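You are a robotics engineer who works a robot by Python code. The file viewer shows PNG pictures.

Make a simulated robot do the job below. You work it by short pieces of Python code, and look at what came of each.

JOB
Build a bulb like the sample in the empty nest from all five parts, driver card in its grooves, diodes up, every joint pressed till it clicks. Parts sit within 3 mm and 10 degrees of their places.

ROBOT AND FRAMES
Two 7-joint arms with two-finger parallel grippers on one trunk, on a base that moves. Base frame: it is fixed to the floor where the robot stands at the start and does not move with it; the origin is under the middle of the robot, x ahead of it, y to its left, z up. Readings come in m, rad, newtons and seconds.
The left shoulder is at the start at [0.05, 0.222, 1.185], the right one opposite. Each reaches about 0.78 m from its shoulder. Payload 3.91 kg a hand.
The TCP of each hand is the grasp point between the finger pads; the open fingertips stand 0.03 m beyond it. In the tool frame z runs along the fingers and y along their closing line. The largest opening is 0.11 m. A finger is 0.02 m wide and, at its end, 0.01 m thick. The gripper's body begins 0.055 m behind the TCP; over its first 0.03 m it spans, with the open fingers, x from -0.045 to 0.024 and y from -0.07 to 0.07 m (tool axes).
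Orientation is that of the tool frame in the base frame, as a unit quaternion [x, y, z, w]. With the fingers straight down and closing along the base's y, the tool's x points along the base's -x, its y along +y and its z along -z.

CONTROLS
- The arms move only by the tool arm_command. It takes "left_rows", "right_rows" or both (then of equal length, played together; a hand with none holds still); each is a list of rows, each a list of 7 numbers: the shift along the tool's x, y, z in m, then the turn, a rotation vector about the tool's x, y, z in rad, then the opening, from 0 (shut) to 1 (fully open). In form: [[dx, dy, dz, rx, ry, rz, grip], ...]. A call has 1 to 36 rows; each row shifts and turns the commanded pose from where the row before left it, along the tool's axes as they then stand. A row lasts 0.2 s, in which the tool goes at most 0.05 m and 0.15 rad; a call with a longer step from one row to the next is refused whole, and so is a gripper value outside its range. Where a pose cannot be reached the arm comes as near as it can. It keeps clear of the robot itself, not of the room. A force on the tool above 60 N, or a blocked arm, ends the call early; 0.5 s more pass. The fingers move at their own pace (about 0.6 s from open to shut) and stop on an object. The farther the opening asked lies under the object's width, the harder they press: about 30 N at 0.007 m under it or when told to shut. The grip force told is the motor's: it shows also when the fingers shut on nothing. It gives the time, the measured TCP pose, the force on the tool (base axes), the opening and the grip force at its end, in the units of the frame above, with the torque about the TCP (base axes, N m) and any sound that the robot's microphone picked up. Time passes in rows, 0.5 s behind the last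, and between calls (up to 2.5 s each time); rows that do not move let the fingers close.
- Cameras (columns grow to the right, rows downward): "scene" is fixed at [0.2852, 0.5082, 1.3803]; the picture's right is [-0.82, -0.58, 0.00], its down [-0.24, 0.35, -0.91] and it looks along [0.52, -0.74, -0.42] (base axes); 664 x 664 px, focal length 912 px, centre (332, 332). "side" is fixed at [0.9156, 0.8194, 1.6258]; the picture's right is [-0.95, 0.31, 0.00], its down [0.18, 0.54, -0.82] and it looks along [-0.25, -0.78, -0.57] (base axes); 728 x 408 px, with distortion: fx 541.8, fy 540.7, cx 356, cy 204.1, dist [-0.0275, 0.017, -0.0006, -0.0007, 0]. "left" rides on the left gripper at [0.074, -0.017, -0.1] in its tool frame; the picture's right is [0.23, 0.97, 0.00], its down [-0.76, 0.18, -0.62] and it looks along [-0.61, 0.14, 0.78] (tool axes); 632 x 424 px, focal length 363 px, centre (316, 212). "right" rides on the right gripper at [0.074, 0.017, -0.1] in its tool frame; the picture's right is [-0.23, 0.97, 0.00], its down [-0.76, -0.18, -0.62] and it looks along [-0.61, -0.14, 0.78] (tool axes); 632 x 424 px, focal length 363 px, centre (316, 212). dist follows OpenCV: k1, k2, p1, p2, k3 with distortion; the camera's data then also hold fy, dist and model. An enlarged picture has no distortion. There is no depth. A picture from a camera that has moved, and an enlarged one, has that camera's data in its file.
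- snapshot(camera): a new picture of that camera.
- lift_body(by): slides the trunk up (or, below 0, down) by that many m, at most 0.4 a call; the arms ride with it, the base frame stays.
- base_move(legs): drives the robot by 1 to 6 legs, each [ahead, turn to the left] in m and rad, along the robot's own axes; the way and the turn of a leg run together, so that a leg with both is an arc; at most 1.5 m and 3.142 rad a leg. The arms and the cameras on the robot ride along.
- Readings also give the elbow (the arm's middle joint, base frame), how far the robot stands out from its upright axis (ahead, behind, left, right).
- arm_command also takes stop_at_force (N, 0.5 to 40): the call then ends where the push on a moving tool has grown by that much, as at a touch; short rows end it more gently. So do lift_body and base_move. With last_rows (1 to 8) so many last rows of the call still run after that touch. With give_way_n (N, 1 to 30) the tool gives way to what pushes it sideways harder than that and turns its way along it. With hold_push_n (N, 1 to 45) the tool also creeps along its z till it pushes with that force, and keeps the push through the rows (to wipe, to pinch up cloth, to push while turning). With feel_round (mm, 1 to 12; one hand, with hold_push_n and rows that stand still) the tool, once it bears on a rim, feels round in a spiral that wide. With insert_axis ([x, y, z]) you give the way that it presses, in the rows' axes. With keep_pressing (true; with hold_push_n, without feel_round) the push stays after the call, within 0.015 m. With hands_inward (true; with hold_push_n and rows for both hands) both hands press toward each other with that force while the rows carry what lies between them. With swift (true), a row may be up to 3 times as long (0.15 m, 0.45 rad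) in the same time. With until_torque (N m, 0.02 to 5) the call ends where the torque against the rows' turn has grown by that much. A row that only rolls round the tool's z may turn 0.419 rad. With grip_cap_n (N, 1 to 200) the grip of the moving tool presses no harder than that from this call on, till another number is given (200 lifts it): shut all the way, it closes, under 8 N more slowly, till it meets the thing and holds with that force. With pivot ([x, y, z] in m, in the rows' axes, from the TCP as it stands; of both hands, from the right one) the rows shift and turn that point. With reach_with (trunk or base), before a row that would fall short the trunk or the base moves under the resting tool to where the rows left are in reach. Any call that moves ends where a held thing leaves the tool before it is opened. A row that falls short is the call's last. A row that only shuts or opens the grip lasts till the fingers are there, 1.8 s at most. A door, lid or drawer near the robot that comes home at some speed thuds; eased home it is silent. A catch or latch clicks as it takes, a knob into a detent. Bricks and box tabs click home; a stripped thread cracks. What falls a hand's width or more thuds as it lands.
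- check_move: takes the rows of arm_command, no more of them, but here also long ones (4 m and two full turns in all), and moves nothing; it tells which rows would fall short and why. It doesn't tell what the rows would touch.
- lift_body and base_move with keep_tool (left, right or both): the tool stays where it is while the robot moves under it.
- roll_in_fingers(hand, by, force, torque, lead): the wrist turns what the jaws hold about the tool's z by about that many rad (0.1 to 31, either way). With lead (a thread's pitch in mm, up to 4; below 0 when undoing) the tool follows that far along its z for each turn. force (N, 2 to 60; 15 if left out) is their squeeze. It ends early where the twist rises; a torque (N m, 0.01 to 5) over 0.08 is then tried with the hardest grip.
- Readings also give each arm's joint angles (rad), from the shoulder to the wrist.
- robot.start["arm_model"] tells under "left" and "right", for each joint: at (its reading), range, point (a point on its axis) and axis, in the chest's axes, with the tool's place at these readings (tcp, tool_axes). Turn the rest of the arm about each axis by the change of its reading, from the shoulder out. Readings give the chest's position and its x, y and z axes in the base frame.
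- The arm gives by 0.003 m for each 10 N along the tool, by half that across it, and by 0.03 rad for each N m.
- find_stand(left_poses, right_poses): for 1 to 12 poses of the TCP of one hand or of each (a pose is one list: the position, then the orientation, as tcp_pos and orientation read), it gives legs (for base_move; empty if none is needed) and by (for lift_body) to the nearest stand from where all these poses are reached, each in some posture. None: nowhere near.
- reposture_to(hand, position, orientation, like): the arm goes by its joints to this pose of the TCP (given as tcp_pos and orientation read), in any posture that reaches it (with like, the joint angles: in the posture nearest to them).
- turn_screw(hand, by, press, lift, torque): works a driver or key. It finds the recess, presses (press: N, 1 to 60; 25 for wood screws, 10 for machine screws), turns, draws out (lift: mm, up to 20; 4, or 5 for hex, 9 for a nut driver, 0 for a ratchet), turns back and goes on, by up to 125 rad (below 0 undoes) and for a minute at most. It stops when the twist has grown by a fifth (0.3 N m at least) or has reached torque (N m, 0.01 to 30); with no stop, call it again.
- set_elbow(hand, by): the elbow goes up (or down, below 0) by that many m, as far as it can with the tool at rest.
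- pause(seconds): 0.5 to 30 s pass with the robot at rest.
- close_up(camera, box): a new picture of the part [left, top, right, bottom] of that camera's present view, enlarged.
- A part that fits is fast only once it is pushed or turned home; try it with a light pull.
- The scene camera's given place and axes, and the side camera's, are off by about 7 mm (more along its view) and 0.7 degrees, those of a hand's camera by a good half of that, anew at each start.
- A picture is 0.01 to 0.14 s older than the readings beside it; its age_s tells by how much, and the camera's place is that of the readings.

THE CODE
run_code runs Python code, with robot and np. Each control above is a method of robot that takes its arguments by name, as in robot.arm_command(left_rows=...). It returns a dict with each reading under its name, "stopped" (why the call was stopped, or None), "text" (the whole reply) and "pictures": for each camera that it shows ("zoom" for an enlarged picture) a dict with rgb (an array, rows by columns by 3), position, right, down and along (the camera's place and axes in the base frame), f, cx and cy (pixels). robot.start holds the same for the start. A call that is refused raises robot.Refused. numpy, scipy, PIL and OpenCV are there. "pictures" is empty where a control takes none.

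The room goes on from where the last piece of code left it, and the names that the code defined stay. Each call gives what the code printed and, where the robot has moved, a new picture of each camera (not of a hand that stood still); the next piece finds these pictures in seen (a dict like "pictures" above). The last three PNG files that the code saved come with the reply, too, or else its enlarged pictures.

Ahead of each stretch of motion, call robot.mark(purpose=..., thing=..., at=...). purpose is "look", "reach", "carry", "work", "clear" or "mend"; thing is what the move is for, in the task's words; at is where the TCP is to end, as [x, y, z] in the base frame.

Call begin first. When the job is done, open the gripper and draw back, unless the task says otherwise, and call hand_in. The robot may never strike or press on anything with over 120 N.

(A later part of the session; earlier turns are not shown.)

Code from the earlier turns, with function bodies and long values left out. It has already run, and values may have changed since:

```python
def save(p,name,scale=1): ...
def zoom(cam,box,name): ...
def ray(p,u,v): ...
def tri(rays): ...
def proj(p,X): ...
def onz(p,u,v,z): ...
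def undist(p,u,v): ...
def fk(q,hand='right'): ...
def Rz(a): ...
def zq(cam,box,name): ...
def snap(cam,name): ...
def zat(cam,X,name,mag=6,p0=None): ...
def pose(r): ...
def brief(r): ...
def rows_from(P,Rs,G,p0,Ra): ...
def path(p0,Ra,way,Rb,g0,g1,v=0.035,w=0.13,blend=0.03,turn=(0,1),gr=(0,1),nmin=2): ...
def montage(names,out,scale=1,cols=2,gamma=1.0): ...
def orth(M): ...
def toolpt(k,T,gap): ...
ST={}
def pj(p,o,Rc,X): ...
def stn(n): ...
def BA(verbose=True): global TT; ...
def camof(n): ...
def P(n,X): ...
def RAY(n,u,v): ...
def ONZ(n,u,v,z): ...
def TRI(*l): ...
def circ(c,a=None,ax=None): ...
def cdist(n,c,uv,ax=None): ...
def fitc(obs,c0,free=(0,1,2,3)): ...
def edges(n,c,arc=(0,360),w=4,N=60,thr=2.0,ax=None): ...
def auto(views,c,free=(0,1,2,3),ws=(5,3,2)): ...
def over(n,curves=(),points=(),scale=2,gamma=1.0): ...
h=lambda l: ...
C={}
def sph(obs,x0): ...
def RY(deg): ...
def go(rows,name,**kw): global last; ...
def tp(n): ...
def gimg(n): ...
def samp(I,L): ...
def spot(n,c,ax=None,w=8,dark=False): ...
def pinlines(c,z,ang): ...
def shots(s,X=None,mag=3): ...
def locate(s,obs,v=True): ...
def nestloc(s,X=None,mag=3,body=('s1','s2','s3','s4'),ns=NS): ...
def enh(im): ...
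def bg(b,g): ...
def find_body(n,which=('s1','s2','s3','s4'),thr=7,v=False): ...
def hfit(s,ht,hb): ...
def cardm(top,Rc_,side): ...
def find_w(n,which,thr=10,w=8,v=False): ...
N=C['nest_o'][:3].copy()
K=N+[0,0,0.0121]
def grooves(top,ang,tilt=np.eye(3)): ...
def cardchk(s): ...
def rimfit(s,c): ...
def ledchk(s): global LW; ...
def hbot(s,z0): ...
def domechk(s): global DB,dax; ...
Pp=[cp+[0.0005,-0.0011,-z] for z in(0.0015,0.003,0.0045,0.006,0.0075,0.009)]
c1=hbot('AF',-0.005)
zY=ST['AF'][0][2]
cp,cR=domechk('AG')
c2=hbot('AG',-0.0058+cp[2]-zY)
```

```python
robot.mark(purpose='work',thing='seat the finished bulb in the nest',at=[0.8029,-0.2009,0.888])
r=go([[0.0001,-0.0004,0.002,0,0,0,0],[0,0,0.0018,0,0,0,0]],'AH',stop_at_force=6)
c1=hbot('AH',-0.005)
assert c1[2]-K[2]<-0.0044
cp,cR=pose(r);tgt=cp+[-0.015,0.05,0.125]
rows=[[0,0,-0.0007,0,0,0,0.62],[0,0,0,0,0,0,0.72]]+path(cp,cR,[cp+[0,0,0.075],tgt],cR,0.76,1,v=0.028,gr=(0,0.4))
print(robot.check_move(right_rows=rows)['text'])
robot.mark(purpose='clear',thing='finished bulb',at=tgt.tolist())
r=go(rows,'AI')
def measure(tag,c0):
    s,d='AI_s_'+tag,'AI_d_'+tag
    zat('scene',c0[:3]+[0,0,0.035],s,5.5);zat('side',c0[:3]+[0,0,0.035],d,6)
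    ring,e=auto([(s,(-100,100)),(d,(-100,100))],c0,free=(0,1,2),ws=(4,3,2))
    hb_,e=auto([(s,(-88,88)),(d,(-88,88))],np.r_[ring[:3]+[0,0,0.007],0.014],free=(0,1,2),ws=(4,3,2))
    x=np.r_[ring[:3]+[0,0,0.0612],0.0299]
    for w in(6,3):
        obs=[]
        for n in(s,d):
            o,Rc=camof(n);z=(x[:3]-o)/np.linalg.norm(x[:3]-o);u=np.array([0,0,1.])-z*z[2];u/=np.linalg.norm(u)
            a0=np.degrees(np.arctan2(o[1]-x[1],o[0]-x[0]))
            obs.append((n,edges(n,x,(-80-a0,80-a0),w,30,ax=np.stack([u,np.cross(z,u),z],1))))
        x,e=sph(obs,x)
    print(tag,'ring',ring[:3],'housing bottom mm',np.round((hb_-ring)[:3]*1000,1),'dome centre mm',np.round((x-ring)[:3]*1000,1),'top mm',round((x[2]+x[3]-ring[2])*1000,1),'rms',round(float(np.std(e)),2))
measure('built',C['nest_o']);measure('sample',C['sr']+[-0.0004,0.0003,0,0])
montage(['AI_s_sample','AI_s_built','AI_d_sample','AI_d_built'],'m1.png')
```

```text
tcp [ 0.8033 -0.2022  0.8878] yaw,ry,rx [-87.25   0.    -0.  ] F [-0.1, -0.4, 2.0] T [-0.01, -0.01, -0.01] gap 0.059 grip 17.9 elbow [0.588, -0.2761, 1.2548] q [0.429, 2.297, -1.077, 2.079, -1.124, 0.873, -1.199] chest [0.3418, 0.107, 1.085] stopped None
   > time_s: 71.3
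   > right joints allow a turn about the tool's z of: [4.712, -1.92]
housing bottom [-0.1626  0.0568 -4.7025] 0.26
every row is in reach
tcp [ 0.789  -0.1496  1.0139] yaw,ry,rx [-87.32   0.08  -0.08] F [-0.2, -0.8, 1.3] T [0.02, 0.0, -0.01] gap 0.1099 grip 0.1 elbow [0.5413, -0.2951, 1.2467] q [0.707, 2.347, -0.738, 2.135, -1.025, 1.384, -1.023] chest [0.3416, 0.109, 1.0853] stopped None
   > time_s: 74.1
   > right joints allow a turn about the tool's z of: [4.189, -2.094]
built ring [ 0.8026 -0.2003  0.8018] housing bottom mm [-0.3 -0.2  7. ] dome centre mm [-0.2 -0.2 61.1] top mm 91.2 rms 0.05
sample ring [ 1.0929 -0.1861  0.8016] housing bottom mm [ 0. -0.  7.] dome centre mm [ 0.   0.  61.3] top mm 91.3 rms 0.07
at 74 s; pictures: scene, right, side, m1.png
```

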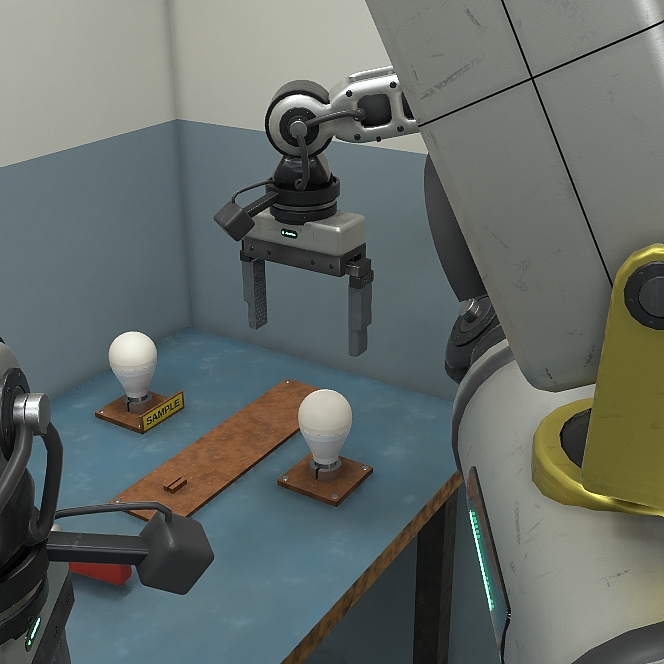

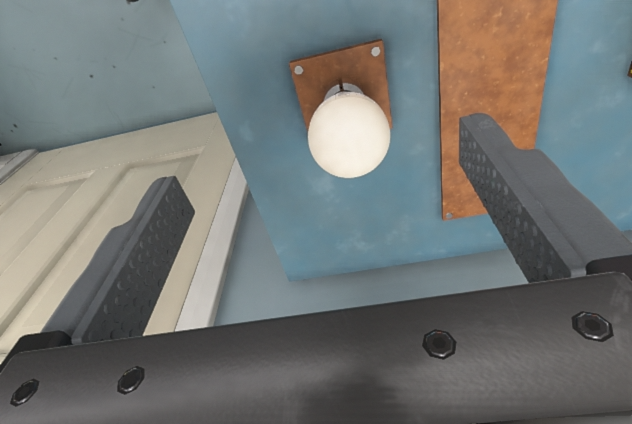

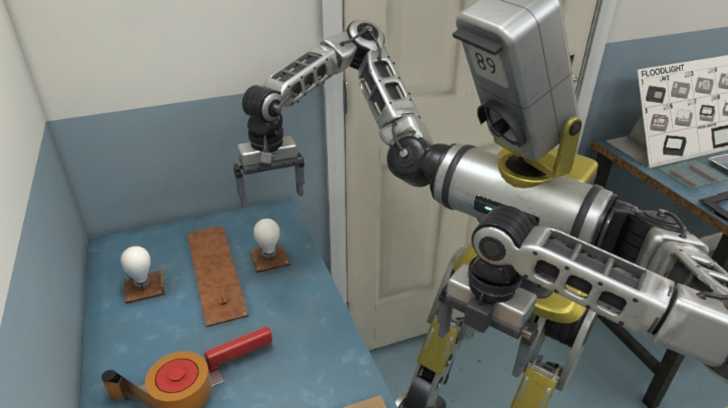

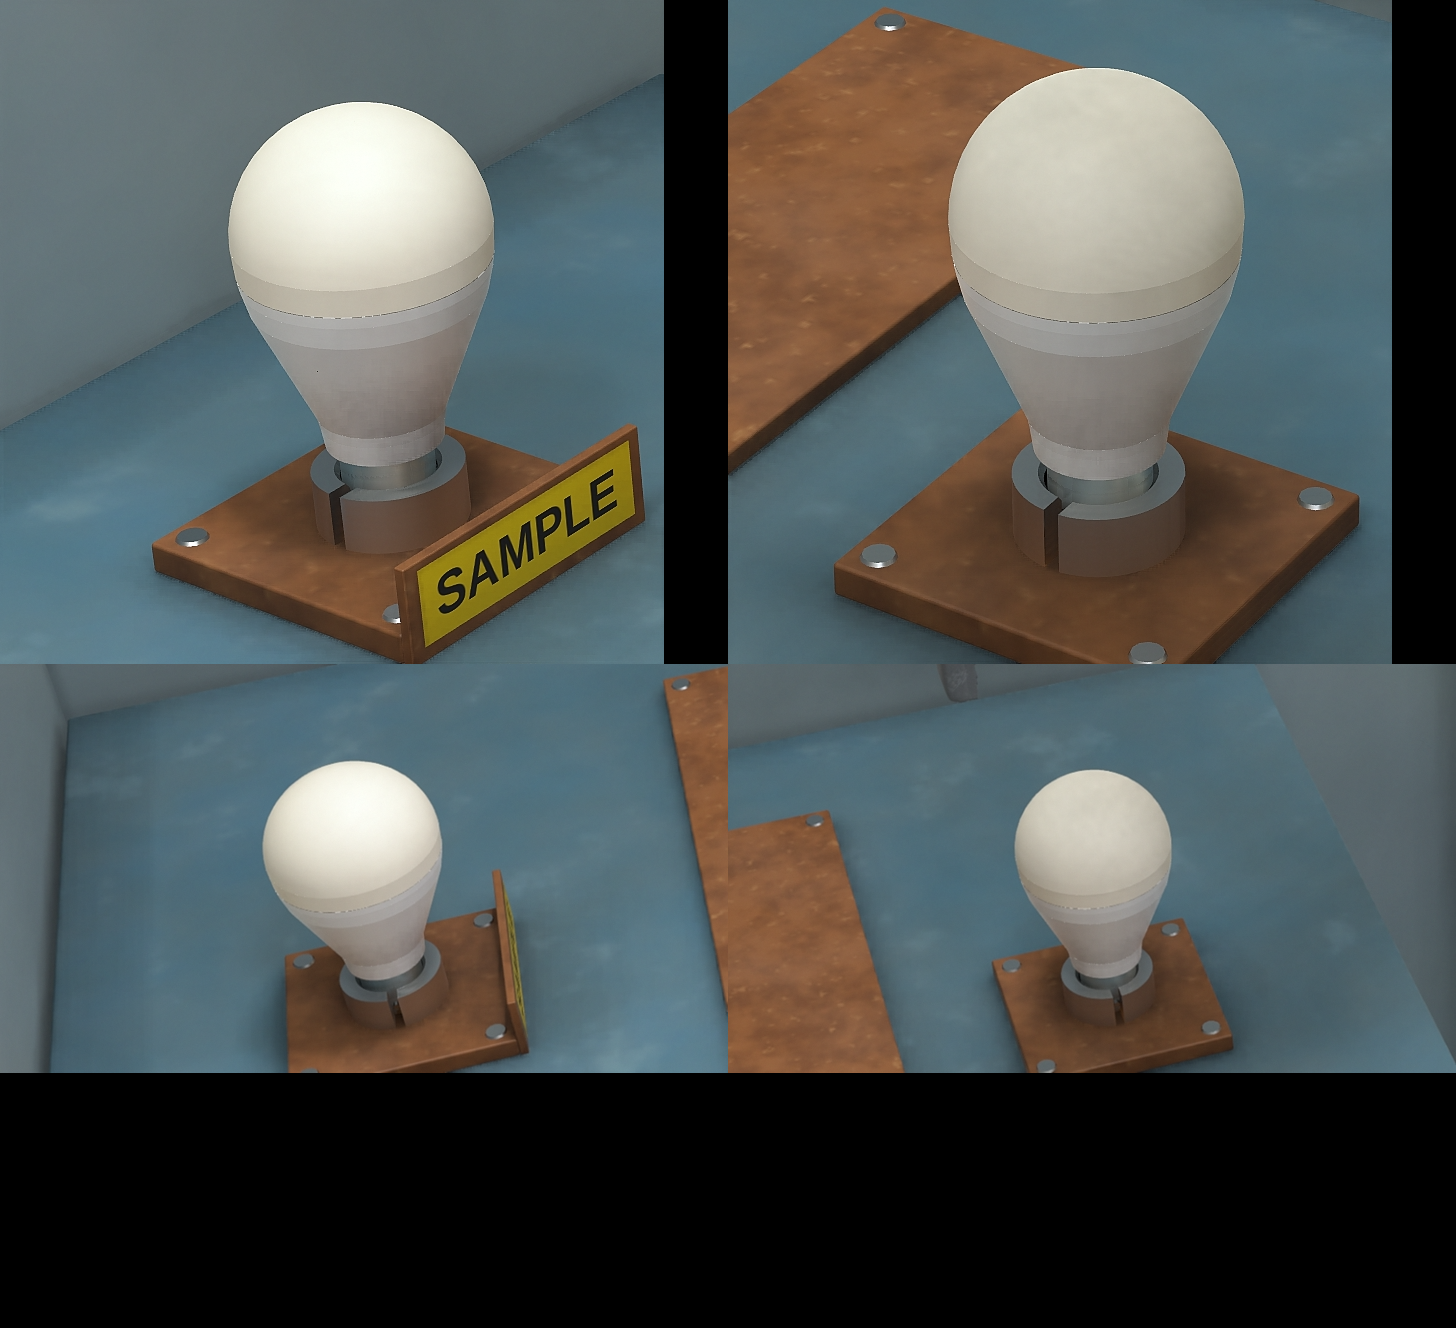

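Request:
hand_in()

```text
Handed in.
```

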